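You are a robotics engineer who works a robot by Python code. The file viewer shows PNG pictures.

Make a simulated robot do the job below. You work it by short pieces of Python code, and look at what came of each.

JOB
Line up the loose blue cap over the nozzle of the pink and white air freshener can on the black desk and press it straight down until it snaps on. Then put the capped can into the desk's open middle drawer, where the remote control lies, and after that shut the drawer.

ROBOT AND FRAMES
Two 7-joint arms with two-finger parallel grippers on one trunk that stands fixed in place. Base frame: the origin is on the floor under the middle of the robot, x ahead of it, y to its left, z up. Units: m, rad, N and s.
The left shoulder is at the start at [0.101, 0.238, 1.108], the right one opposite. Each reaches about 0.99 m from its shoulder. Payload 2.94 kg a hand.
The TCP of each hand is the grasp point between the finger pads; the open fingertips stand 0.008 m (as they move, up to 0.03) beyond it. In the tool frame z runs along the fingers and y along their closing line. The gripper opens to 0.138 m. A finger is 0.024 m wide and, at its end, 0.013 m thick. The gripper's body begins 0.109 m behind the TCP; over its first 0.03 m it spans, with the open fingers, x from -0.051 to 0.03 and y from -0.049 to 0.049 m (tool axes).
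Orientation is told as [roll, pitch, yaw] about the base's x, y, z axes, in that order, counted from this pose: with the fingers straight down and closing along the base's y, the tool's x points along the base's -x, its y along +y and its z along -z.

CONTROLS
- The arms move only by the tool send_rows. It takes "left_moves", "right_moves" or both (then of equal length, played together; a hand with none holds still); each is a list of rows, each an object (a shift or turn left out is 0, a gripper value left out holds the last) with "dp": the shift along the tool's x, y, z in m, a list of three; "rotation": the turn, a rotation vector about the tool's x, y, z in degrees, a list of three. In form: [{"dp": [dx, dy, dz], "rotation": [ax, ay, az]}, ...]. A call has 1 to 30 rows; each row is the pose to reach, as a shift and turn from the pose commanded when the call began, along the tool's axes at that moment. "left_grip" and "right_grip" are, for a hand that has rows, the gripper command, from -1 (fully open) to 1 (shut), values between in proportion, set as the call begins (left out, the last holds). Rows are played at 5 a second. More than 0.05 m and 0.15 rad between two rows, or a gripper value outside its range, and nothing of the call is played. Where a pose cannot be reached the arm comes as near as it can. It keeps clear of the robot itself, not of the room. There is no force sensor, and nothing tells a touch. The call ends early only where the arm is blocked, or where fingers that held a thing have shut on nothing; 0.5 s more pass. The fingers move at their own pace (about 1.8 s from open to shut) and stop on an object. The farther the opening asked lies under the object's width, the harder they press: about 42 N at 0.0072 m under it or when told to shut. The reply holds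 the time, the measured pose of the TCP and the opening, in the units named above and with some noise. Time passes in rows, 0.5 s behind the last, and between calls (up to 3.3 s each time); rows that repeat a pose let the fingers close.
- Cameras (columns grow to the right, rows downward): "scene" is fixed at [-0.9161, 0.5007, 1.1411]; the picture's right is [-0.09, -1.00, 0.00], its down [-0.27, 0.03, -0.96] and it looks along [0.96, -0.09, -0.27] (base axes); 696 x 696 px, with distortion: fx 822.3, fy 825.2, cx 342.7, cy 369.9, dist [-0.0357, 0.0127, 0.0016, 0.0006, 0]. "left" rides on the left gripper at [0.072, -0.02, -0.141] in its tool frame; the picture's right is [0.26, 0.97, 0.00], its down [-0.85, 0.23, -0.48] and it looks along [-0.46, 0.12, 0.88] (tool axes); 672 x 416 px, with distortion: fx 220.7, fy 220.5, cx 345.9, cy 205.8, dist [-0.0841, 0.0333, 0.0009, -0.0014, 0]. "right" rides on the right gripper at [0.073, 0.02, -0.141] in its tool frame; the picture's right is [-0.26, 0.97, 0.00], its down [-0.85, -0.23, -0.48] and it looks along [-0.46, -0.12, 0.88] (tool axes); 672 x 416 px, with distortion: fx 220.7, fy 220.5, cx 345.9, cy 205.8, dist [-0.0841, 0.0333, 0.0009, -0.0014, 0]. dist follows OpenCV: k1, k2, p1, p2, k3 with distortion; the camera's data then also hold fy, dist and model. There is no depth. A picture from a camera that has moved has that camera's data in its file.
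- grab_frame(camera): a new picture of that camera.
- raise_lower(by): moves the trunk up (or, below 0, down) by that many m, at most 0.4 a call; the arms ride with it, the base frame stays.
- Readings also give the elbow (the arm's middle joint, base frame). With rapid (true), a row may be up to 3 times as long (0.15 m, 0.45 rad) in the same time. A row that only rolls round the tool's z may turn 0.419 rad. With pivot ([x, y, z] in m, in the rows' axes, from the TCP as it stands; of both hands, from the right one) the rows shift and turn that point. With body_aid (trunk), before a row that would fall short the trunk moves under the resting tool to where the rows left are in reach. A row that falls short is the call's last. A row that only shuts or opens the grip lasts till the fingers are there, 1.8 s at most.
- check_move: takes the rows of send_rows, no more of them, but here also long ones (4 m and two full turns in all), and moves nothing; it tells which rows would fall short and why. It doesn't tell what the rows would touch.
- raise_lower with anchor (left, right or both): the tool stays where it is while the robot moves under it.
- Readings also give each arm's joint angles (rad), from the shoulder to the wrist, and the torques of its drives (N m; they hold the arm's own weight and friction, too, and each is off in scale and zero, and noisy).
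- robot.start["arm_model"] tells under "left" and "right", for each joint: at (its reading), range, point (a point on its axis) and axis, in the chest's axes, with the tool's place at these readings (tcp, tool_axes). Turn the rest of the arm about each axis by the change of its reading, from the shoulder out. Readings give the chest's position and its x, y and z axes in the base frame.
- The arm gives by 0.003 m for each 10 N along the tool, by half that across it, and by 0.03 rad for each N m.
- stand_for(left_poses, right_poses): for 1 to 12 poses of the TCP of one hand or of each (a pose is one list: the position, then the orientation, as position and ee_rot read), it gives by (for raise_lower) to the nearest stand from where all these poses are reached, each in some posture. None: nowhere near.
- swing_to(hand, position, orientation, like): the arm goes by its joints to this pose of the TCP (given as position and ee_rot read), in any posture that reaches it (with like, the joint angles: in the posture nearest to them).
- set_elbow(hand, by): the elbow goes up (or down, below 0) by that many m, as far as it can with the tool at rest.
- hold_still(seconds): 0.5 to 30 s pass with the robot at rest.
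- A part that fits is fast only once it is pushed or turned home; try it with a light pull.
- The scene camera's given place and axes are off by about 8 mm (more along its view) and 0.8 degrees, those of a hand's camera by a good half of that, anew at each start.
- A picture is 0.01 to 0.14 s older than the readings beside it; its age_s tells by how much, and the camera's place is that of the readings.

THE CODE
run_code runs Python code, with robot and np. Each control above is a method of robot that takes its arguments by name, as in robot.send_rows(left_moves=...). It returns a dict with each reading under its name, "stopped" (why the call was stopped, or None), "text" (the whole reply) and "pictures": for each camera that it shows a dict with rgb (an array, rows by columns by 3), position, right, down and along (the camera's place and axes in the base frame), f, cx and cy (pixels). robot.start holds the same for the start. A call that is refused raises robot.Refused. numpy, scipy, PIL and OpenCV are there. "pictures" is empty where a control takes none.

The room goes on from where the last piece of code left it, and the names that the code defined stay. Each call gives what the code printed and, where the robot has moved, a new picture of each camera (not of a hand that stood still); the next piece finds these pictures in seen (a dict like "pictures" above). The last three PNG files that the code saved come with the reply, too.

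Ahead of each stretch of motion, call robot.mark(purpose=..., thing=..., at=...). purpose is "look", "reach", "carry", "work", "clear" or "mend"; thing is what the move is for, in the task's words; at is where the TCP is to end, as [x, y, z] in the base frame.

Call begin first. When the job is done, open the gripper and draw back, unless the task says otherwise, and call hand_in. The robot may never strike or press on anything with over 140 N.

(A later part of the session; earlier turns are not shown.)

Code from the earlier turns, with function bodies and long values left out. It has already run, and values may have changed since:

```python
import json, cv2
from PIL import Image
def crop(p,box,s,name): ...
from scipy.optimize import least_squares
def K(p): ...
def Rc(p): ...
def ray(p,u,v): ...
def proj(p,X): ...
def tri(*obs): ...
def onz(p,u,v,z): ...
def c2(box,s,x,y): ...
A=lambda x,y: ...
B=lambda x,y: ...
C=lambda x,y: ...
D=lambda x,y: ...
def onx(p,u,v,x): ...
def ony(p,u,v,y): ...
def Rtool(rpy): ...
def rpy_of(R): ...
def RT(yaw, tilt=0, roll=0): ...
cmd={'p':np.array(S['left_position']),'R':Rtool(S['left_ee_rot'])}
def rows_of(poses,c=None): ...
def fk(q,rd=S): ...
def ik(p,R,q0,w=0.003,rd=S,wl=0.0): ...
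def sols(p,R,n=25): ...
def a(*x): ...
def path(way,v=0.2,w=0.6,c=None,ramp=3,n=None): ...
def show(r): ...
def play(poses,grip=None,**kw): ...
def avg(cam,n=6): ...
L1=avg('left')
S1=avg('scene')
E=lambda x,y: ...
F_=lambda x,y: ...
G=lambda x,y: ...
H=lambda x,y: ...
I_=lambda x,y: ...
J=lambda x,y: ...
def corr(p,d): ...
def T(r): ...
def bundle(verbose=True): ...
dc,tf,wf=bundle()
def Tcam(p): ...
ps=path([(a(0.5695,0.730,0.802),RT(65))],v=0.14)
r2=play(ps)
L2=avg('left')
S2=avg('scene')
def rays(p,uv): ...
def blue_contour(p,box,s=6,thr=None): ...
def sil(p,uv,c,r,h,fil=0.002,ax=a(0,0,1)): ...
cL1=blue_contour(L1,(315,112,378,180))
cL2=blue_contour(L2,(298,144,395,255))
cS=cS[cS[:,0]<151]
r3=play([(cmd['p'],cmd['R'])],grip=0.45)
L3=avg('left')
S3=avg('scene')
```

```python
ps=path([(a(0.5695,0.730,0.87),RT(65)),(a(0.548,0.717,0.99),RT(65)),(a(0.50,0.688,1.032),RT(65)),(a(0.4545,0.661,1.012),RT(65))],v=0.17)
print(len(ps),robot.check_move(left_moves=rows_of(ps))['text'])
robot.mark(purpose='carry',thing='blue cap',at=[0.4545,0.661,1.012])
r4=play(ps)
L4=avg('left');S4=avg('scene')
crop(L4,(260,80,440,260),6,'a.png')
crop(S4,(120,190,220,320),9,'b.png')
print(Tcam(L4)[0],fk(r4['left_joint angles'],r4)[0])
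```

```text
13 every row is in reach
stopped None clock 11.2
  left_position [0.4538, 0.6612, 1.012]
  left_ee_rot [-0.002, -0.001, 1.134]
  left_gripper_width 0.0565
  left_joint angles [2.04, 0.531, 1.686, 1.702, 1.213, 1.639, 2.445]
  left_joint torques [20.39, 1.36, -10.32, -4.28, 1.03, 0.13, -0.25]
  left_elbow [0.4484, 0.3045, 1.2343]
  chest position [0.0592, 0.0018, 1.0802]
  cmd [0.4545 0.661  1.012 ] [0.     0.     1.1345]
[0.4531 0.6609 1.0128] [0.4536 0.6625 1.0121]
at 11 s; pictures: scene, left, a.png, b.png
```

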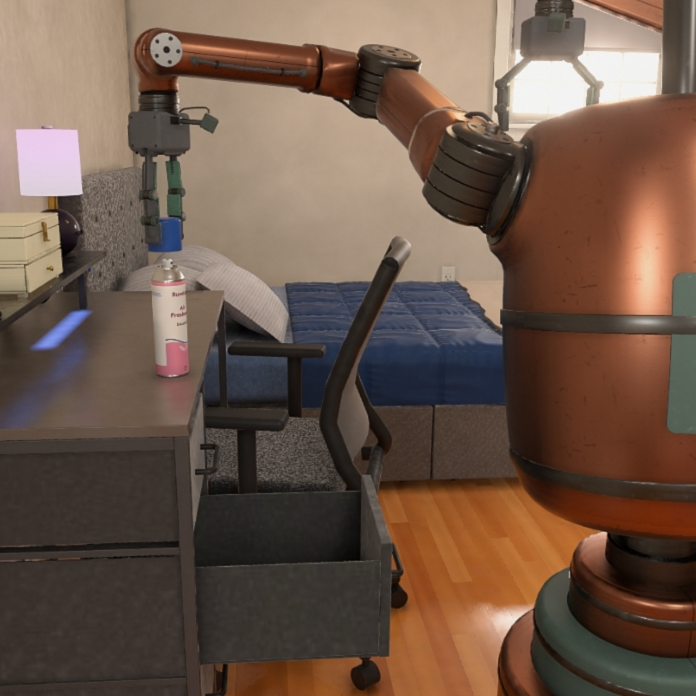

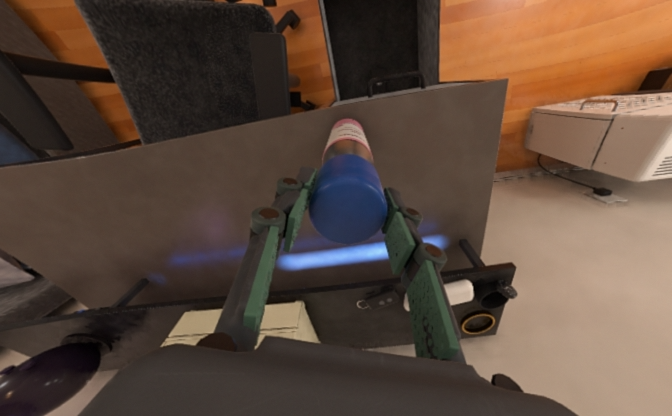

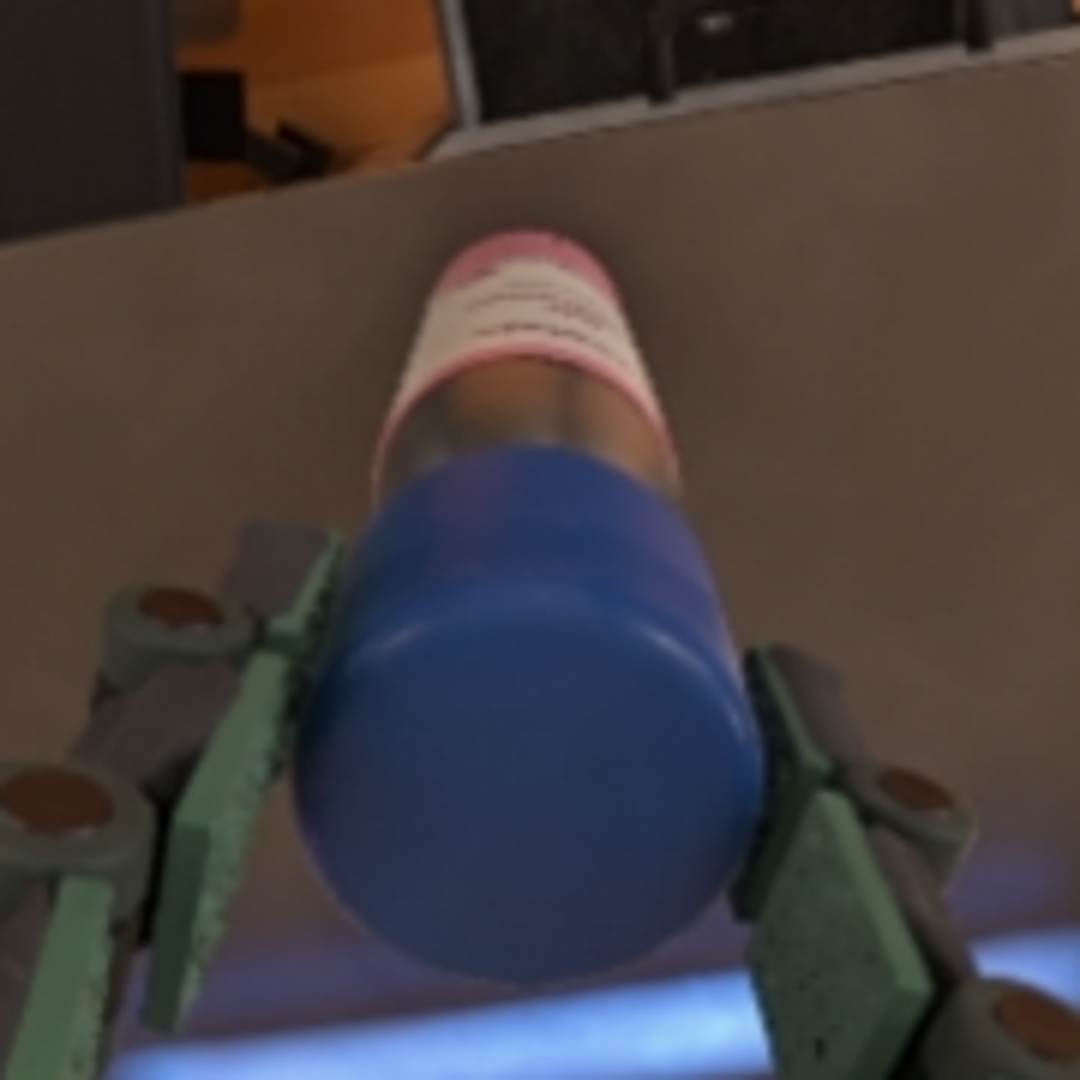

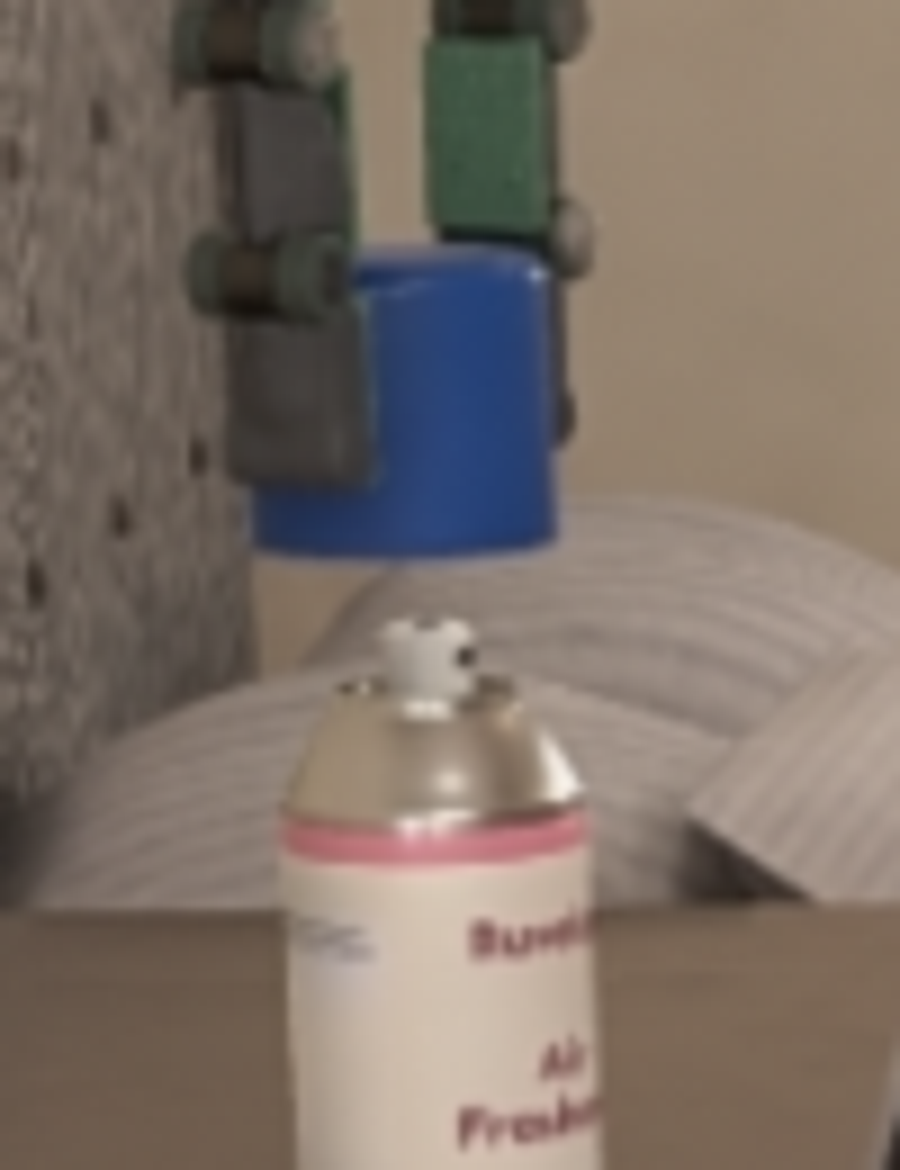

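```python
from scipy.ndimage import map_coordinates
def edge(p,u,v,n=(1,0),w=2.5):
    t=np.linspace(-w,w,101);n=np.array(n,float);n/=np.linalg.norm(n)
    im=p['rgb'].astype(float)
    pr=np.array([map_coordinates(im[...,c],[v+t*n[1],u+t*n[0]],order=3) for c in range(3)]).T
    g=np.linalg.norm(np.gradient(pr,axis=0),axis=1);g=np.maximum(g-0.6*g.max(),0)
    tt=(g*t).sum()/g.sum();return a(u+tt*n[0],v+tt*n[1])
def az(p,uv):
    o,d=rays(p,uv);return np.arctan2(d[:,1],d[:,0])
def axis_az(p,pc,lefts,rights,w=2.0):
    l=az(pc,[edge(p,*x,w=w) for x in lefts]);r=az(pc,[edge(p,*x,w=w) for x in rights]);return l,r
U4=lambda x,y:c2((120,190),9,x,y);V4=lambda x,y:c2((260,80),6,x,y)
for name,d in [('raw',np.zeros((2,6))),('corr',dc)]:
    pc=corr(S4,d[0]);print(name)
    l,r=axis_az(S4,pc,[U4(252,y) for y in (505,515,525)],[U4(556,y) for y in (470,495,520)]);print('cap',l*1380,r*1380);c1=(l.mean()+r.mean())/2
    l,r=axis_az(S4,pc,[U4(281,840),U4(287,940),U4(292,1050),U4(297,1160),A(332,740)],[U4(590,830),U4(595,940),U4(600,1050),U4(604,1160),A(533,740)]);print('can',l*1380,r*1380);c2_=(l[:3].mean()+r[:3].mean())/2
    print('scene: cap minus can, mm to the left',(c1-c2_)*1380,np.degrees(c1))
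    pc=corr(L4,d[1])
    l,r=axis_az(L4,pc,[V4(372,520),V4(297,750)],[V4(700,550),V4(720,600),V4(740,660)]);print('cap',np.degrees(l),np.degrees(r));c1=(l.mean()+r.mean())/2
    l,r=axis_az(L4,pc,[V4(425,310),V4(410,350),V4(395,390),V4(380,440)],[V4(622,310),V4(638,350),V4(655,390),V4(671,440)]);print('can',np.degrees(l),np.degrees(r));c2_=(l.mean()+r.mean())/2
    print('hand: cap minus can, mm ccw',(c1-c2_)*75,np.degrees(c1))
    cc=az(pc,blue_contour(L4,(300,148,395,238)));print('  blue range',np.degrees([cc.min(),cc.max(),(cc.min()+cc.max())/2]))
pc=corr(S4,dc[0])
for n,pt in dict(capbot=(405,560),pinktop=(436,838),pinkbot=(436,866)).items(): print(n,onx(pc,*edge(S4,*U4(*pt),n=(0,1),w=1.5),0.4545-0.028))
print(onx(pc,*U4(428,625),.4545),onx(pc,*U4(405,260),.4545),onx(pc,*A(436,826),.4545-.027))
```

```text
raw
cap [190.7902 190.7708 190.8878] [136.9128 136.6293 136.5344]
can [188.578  189.287  190.257  190.0727 189.3181] [134.2656 134.1592 134.364  134.4038 134.6748]
scene: cap minus can, mm to the left 1.935752374630941 6.798859520310365
cap [61.0442 60.0843] [102.1796 102.2564 102.2388]
can [58.1976 58.3642 58.4149 58.4701] [103.4102 103.7033 103.5074 103.6408]
hand: cap minus can, mm ccw 0.5641891265591781 81.39457793405508
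  blue range [ 59.4681 102.6872  81.0776]
corr
cap [191.9186 191.8897 191.9972] [138.1062 137.8002 137.6827]
can [189.3876 189.999  190.8606 190.5681 189.413 ] [135.1308 134.9222 135.0236 134.9594 134.8448]
scene: cap minus can, mm to the left 2.3451134633898767 6.846392983578661
cap [60.3122 59.6884] [100.46   100.7289 100.9013]
can [56.9435 57.2861 57.4799 57.6746] [ 99.7478 100.5748 100.7912 101.3203]
hand: cap minus can, mm ccw 1.7949560772719475 80.34853407434608
  blue range [ 58.9968 101.5193  80.2581]
capbot [0.4265 0.6581 0.9719]
pinktop [0.4265 0.6551 0.9226]
pinkbot [0.4265 0.6554 0.9171]
[0.4545 0.658  0.9564] [0.4545 0.6588 1.022 ] [0.4275 0.6563 0.7633]
at 11 s; pictures: none, as the robot has not moved
```

```python
ps=path([(a(0.4543,0.6587,0.995),RT(65)),(a(0.4543,0.6587,0.973),RT(65))],v=0.05,ramp=2)
robot.mark(purpose='carry',thing='blue cap',at=[0.4543,0.6587,0.973])
r5=play(ps)
L5=avg('left');S5=avg('scene')
crop(L5,(260,80,440,260),6,'a.png')
crop(S5,(120,190,220,320),9,'b.png')
print(Tcam(L5)[0],fk(r5['left_joint angles'],r5)[0])
```

```text
stopped None clock 12.8
  left_position [0.4531, 0.659, 0.9737]
  left_ee_rot [-0.002, -0.001, 1.136]
  left_gripper_width 0.0565
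  left_joint angles [1.991, 0.508, 1.742, 1.754, 1.269, 1.593, 2.424]
  left_joint torques [20.17, 2.34, -11.24, -2.54, 1.3, -0.05, -0.25]
  left_elbow [0.4558, 0.3021, 1.2129]
  chest position [0.0593, 0.0019, 1.0802]
  cmd [0.4543 0.6587 0.973 ] [0.     0.     1.1345]
[0.4544 0.6597 0.9743] [0.4537 0.6609 0.9736]
at 13 s; pictures: scene, left, a.png, b.png
```

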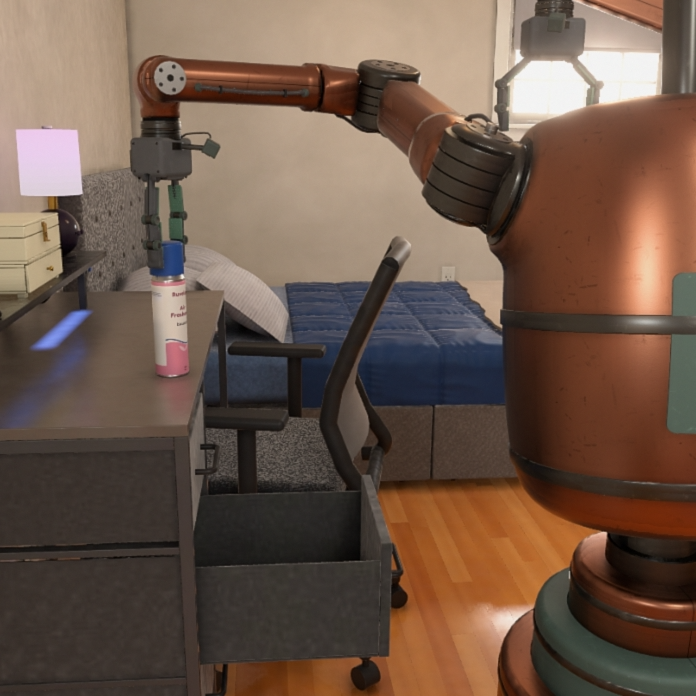

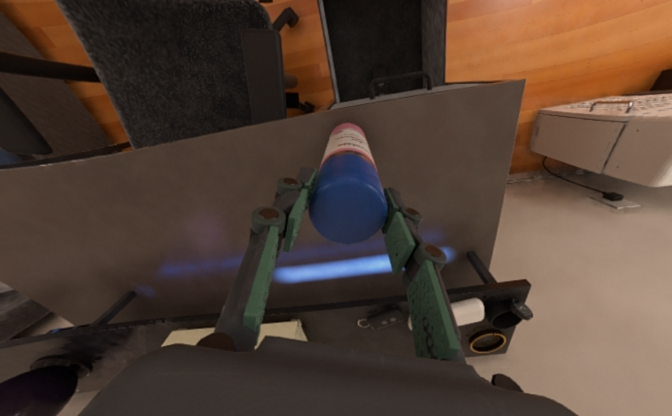

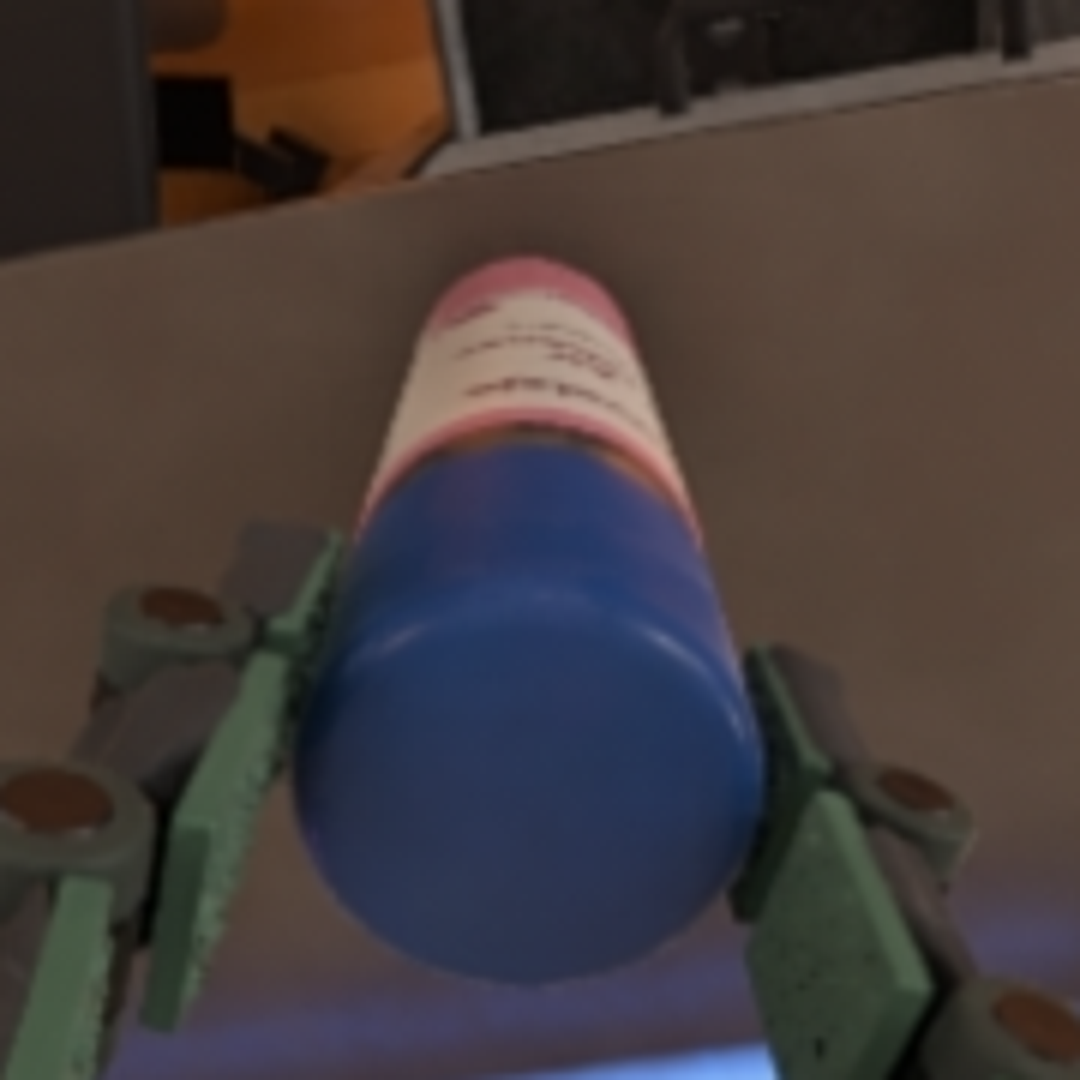

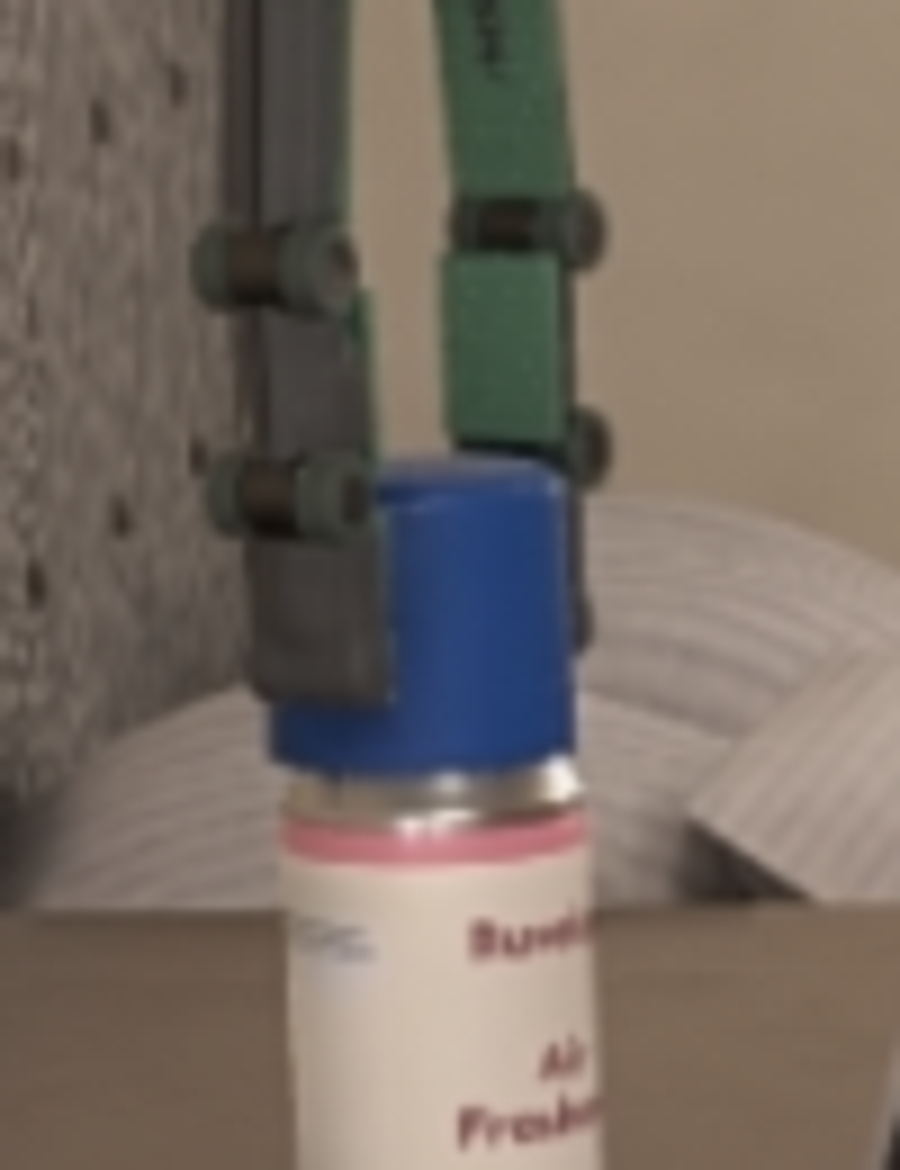

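```python
def edge(p,u,v,n=(1,0),w=2.5,gam=2.2):
    t=np.linspace(-w,w,101);n=np.array(n,float);n/=np.linalg.norm(n)
    im=(p['rgb'].astype(float)/255)**gam
    pr=np.array([map_coordinates(im[...,c],[v+t*n[1],u+t*n[0]],order=1) for c in range(3)]).T
    dd=pr[-1]-pr[0];al=(pr-pr[0])@dd/(dd@dd)
    tt=w-al.mean()*2*w;return a(u+tt*n[0],v+tt*n[1])
for gam in (1,2.2):
    print(gam)
    for y,xl,xr in [(560,None,566),(680,None,571),(720,269,573),(735,270,574),(828,280,590),(840,281,590),(880,283,592),(940,287,595),(1050,292,600),(1160,297,604)]:
        l=az(S5,[edge(S5,*U4(xl,y),gam=gam,w=2)])[0]*1380 if xl else np.nan;r=az(S5,[edge(S5,*U4(xr,y),gam=gam,w=2)])[0]*1380
        print(y,round(l,1),round(r,1),round((l+r)/2,1),round(l-r,1))
crop(S5,(143,258,193,300),22,'b.png')
```

```text
1
560 nan 133.9 nan nan
680 nan 135.3 nan nan
720 190.2 135.2 162.7 55.0
735 190.4 135.3 162.8 55.1
828 188.8 133.5 161.2 55.3
840 189.0 133.3 161.1 55.8
880 189.4 134.2 161.8 55.2
940 189.3 134.0 161.7 55.3
1050 190.0 133.0 161.5 56.9
1160 189.9 134.6 162.2 55.3
2.2
560 nan 133.3 nan nan
680 nan 135.0 nan nan
720 190.6 135.0 162.8 55.6
735 190.8 135.0 162.9 55.7
828 188.9 133.6 161.3 55.3
840 189.1 133.2 161.2 55.9
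880 189.3 134.3 161.8 55.0
940 189.3 134.1 161.7 55.2
1050 189.8 133.0 161.4 56.8
1160 189.7 134.7 162.2 55.0
at 13 s; pictures: b.png
```

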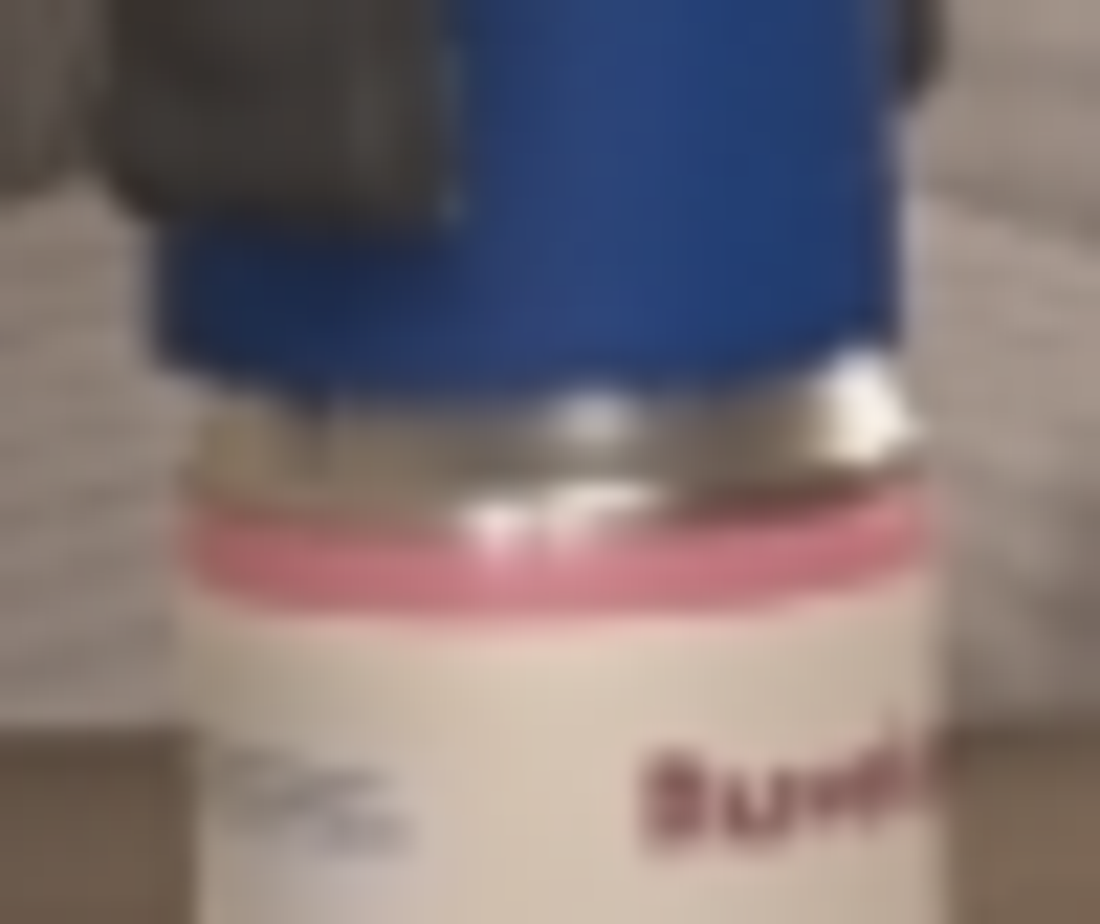

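```python
ps=[(a(0.4542,0.6573,z),RT(65)) for z in (0.970,0.967,0.964,0.961,0.958,0.9555,0.954)]
robot.mark(purpose='work',thing='blue cap',at=[0.4542,0.6573,0.954])
r6=play(ps)
L6=avg('left');S6=avg('scene')
crop(L6,(260,80,440,260),6,'a.png')
crop(S6,(120,190,220,320),9,'b.png')
print(Tcam(L6)[0],fk(r6['left_joint angles'],r6)[0])
def force(r,r0):
    q=np.array(r['left_joint angles']);Jm=np.array([(fk(q+1e-5*e,r)[0]-fk(q,r)[0])/1e-5 for e in np.eye(7)])
    return np.linalg.lstsq(Jm,np.array(r['left_joint torques'])-r0['left_joint torques'],rcond=None)[0]
print('force',force(r6,r5))
```

```text
stopped None clock 14.4
  left_position [0.4537, 0.6571, 0.9671]
  left_ee_rot [-0.001, -0.009, 1.134]
  left_gripper_width 0.0565
  left_joint angles [1.99, 0.499, 1.763, 1.77, 1.278, 1.566, 2.421]
  left_joint torques [13.71, 1.34, -1.7, -1.46, 0.13, 0.62, -0.2]
  left_elbow [0.4607, 0.2979, 1.2134]
  chest position [0.0585, -0.0006, 1.0813]
  cmd [0.4542 0.6573 0.954 ] [0.     0.     1.1345]
[0.4533 0.6587 0.9665] [0.4537 0.6574 0.9672]
force [  3.2632  -1.5284 -22.8227]
at 14 s; pictures: scene, left, a.png, b.png
```

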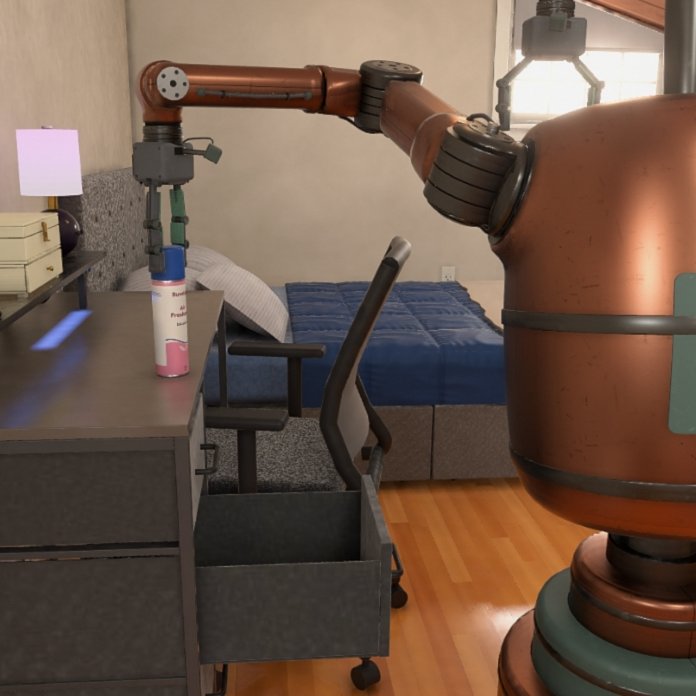

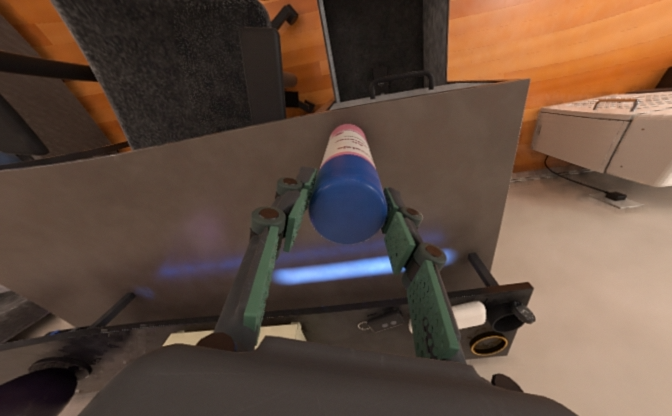

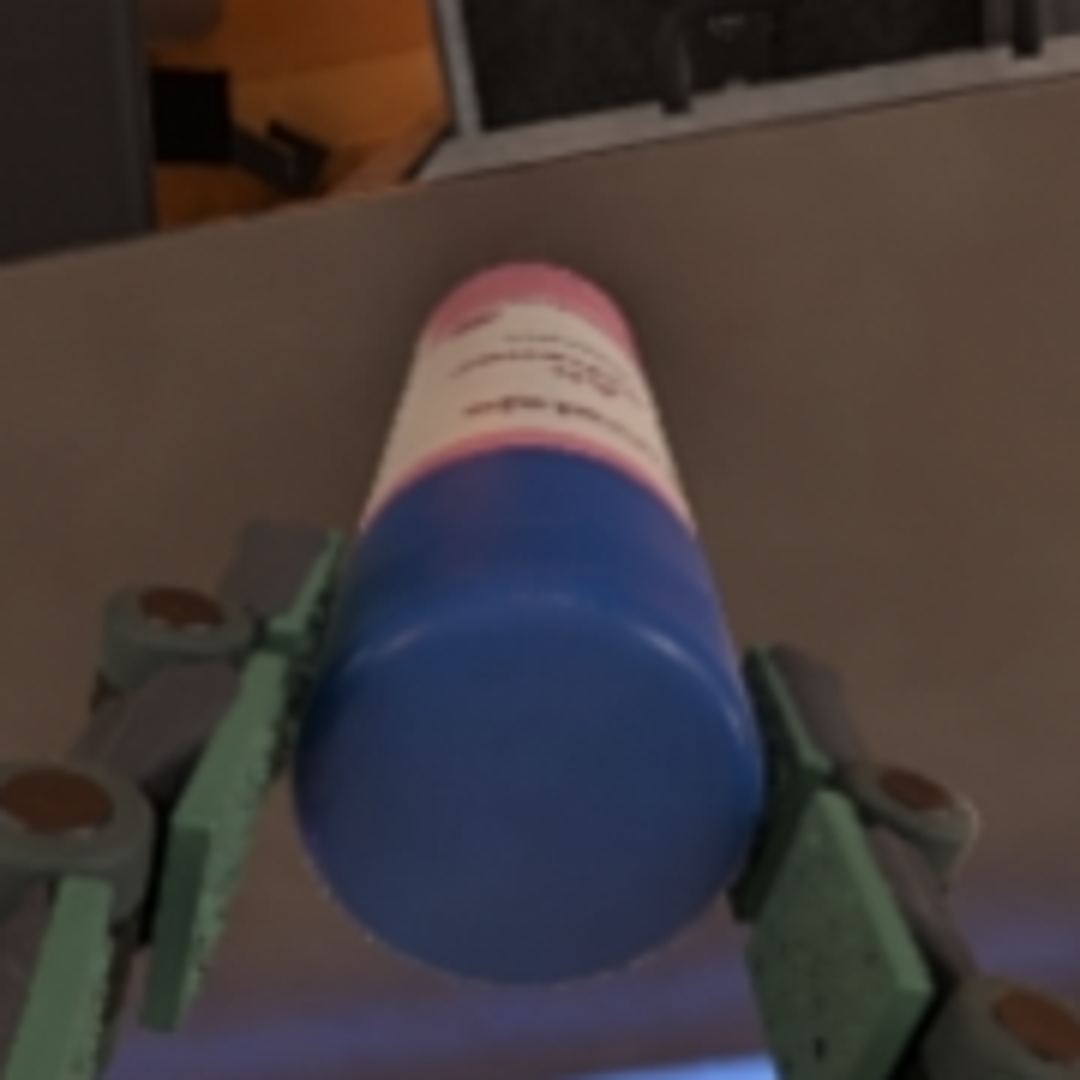

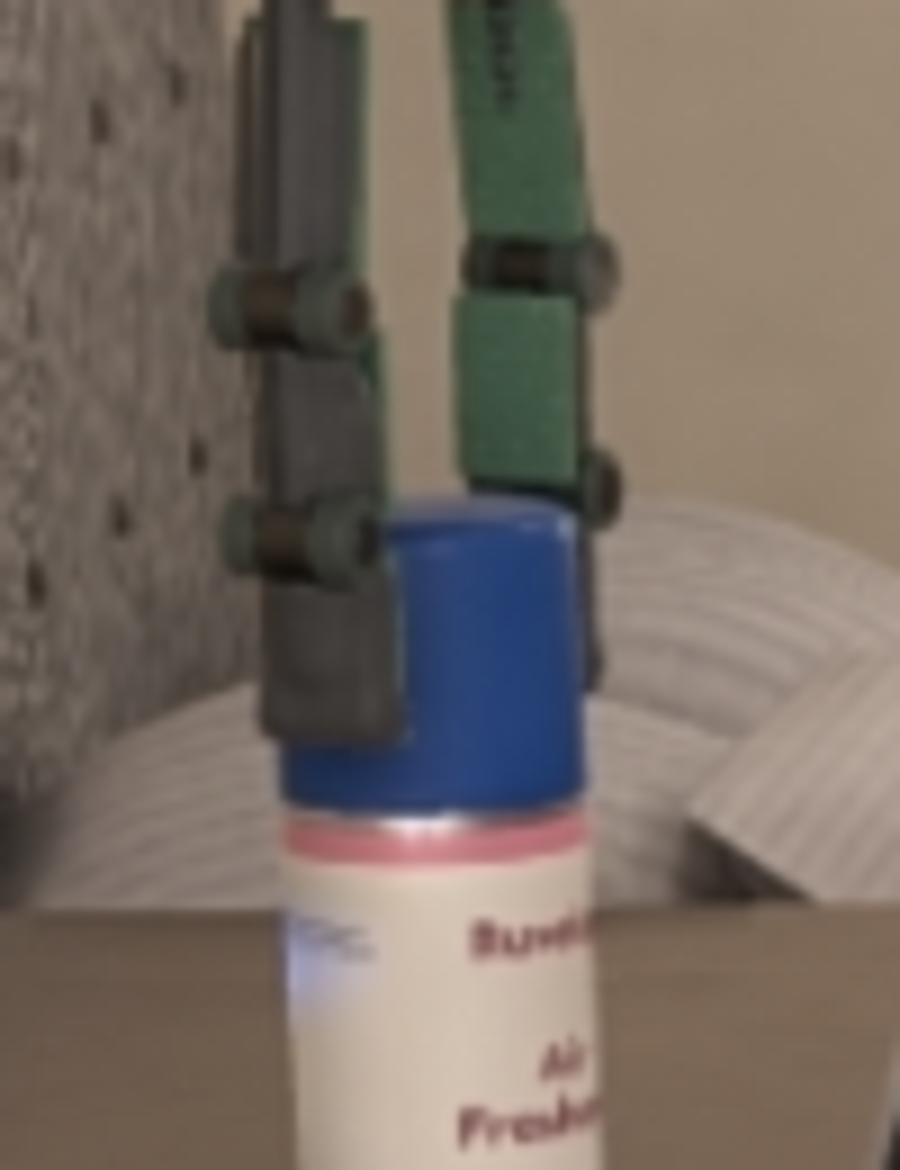

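```python
ps=[(a(0.4542,0.6573,z),RT(65)) for z in (0.951,0.948,0.946)]
robot.mark(purpose='work',thing='blue cap',at=[0.4542,0.6573,0.964])
r7=play(ps)
L7=avg('left');S7=avg('scene')
crop(L7,(260,80,440,260),6,'a.png')
crop(S7,(120,190,220,320),9,'b.png')
print(Tcam(L7)[0],fk(r7['left_joint angles'],r7)[0])
print('force',force(r7,r5))
```

```text
stopped None clock 15.4
  left_position [0.4535, 0.6564, 0.962]
  left_ee_rot [0.0, -0.016, 1.131]
  left_gripper_width 0.0565
  left_joint angles [1.983, 0.492, 1.77, 1.782, 1.292, 1.555, 2.412]
  left_joint torques [12.07, 1.42, 0.11, -0.22, -0.52, 0.9, -0.04]
  left_elbow [0.4608, 0.2944, 1.2083]
  chest position [0.0584, -0.0009, 1.0811]
  cmd [0.4542 0.6573 0.946 ] [0.     0.     1.1345]
[0.4532 0.6579 0.9603] [0.454  0.6571 0.9621]
force [  1.5444  -3.1313 -27.0455]
at 15 s; pictures: scene, left, a.png, b.png
```

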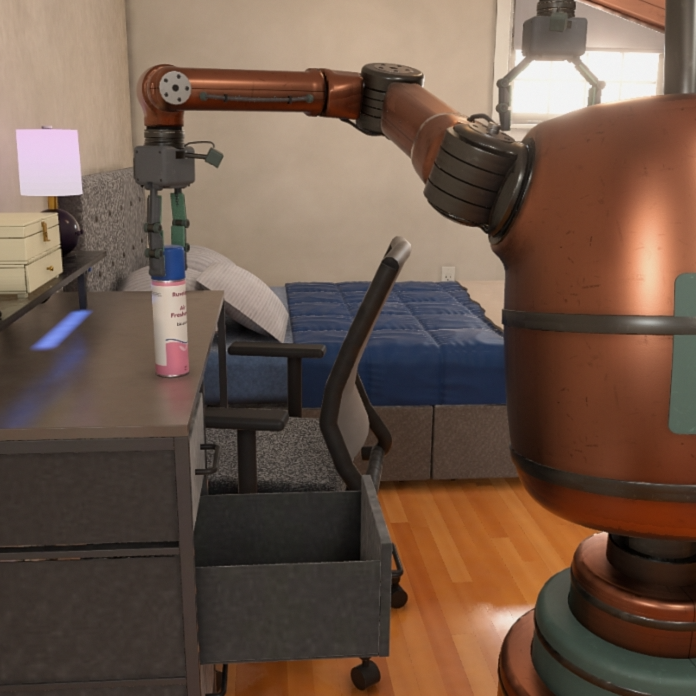

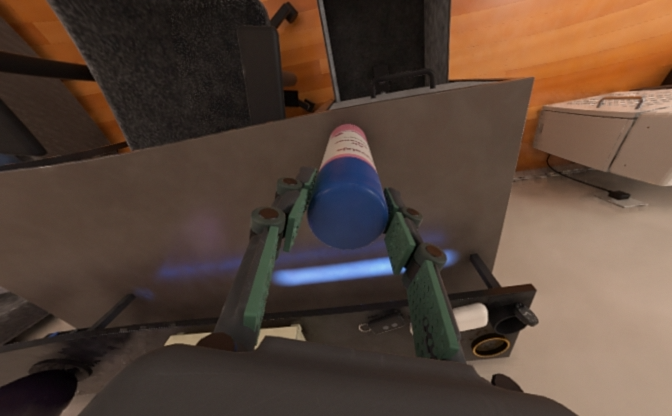

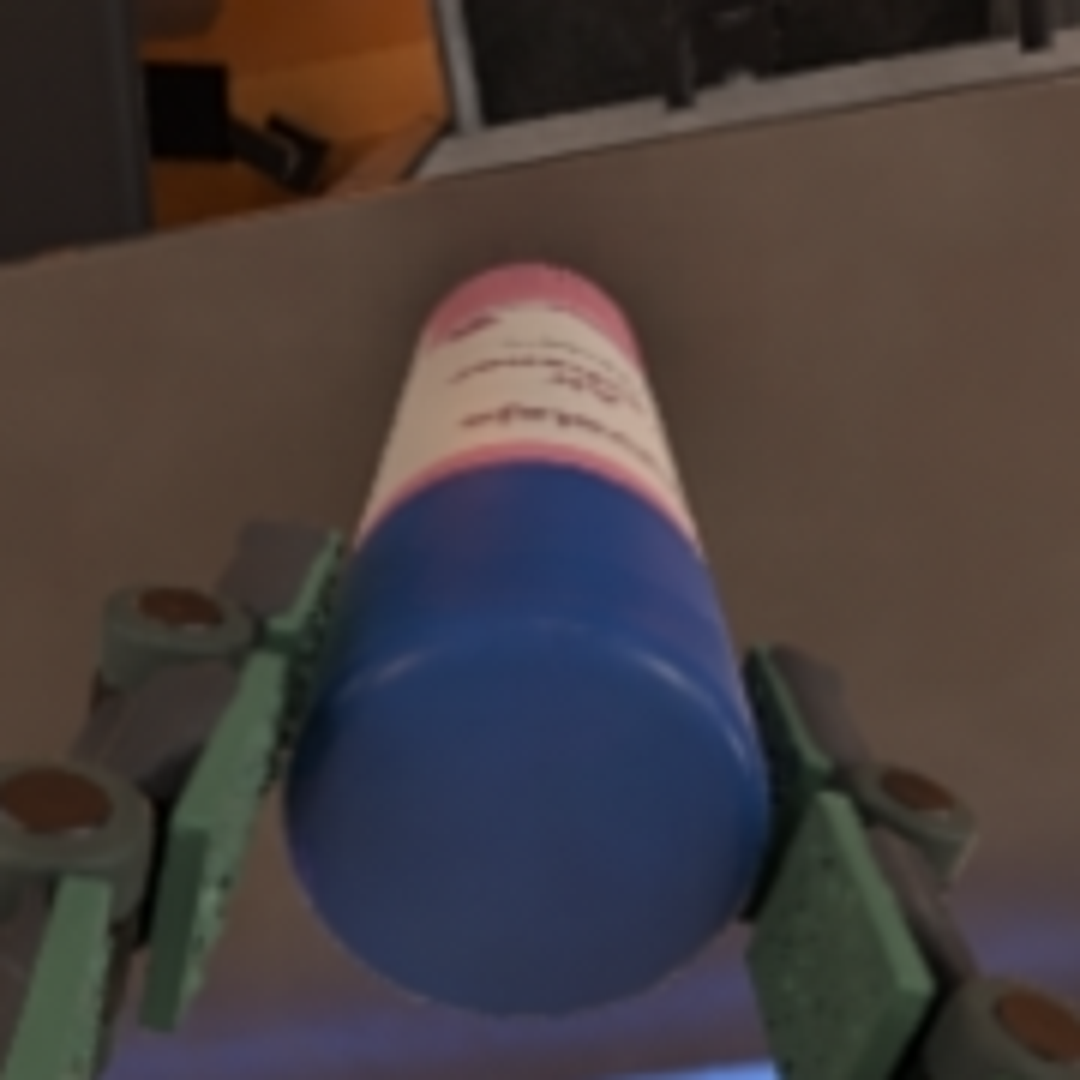

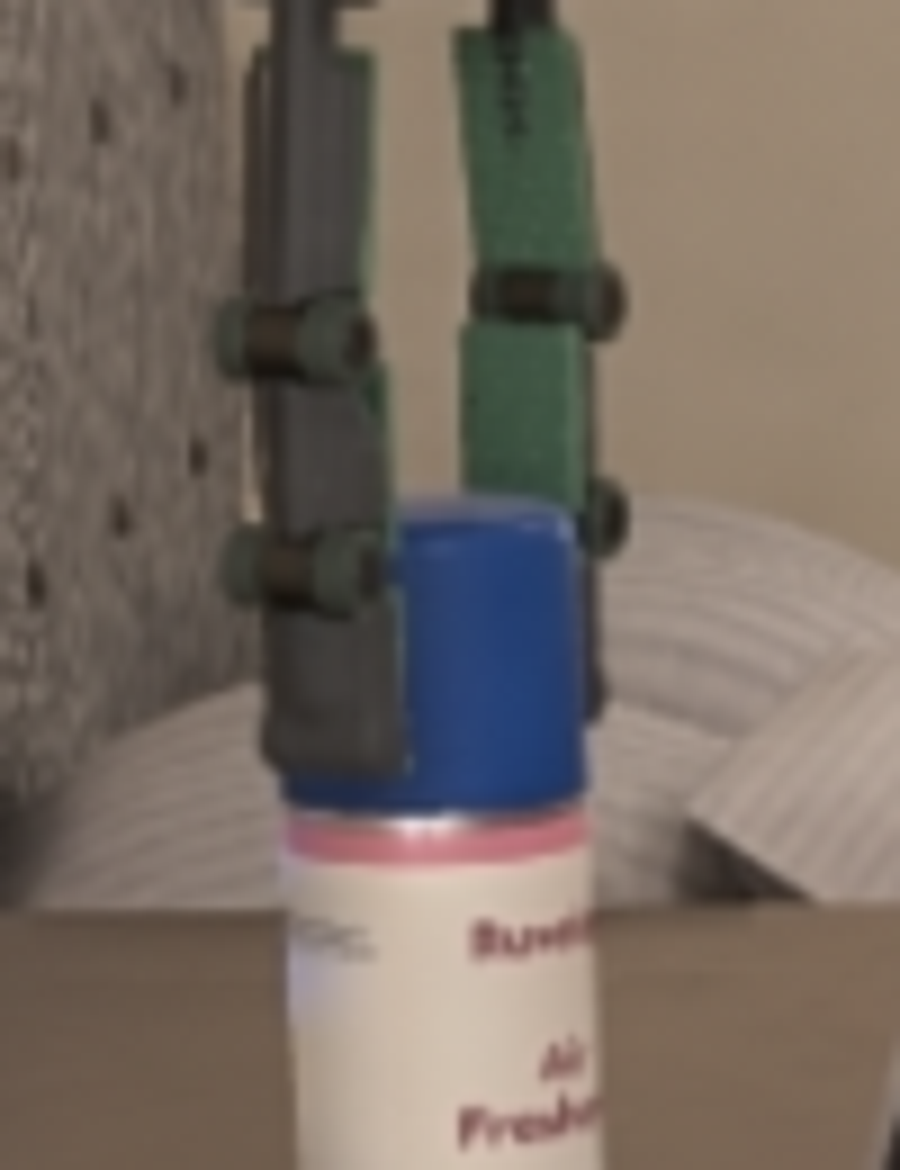

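```python
ps=[(a(0.4542,0.6573,z),RT(65)) for z in (0.953,0.960,0.966,0.970,0.972)]
robot.mark(purpose='work',thing='blue cap',at=[0.4542,0.6573,0.972])
r8=play(ps)
L8=avg('left');S8=avg('scene')
crop(L8,(260,80,440,260),6,'a.png')
def side(ps,box,s,name):
    Image.fromarray(np.hstack([np.array(Image.fromarray(p['rgb']).crop(box).resize(((box[2]-box[0])*s,(box[3]-box[1])*s),Image.BICUBIC)) for p in ps])).save(name)
side([S7,S8],(130,220,210,390),7,'b.png')
print('force',force(r8,r5))
```

```text
stopped None clock 16.8
  left_position [0.4553, 0.6574, 0.9712]
  left_ee_rot [0.0, 0.0, 1.136]
  left_gripper_width 0.0565
  left_joint angles [1.997, 0.503, 1.749, 1.765, 1.265, 1.585, 2.424]
  left_joint torques [22.63, 2.85, -12.42, -3.52, 1.54, 0.12, -0.23]
  left_elbow [0.4563, 0.2968, 1.2164]
  chest position [0.0606, 0.0016, 1.0797]
  cmd [0.4542 0.6573 0.972 ] [0.     0.     1.1345]
force [ 0.5574 -0.0474  4.9978]
at 17 s; pictures: scene, left, a.png, b.png
```

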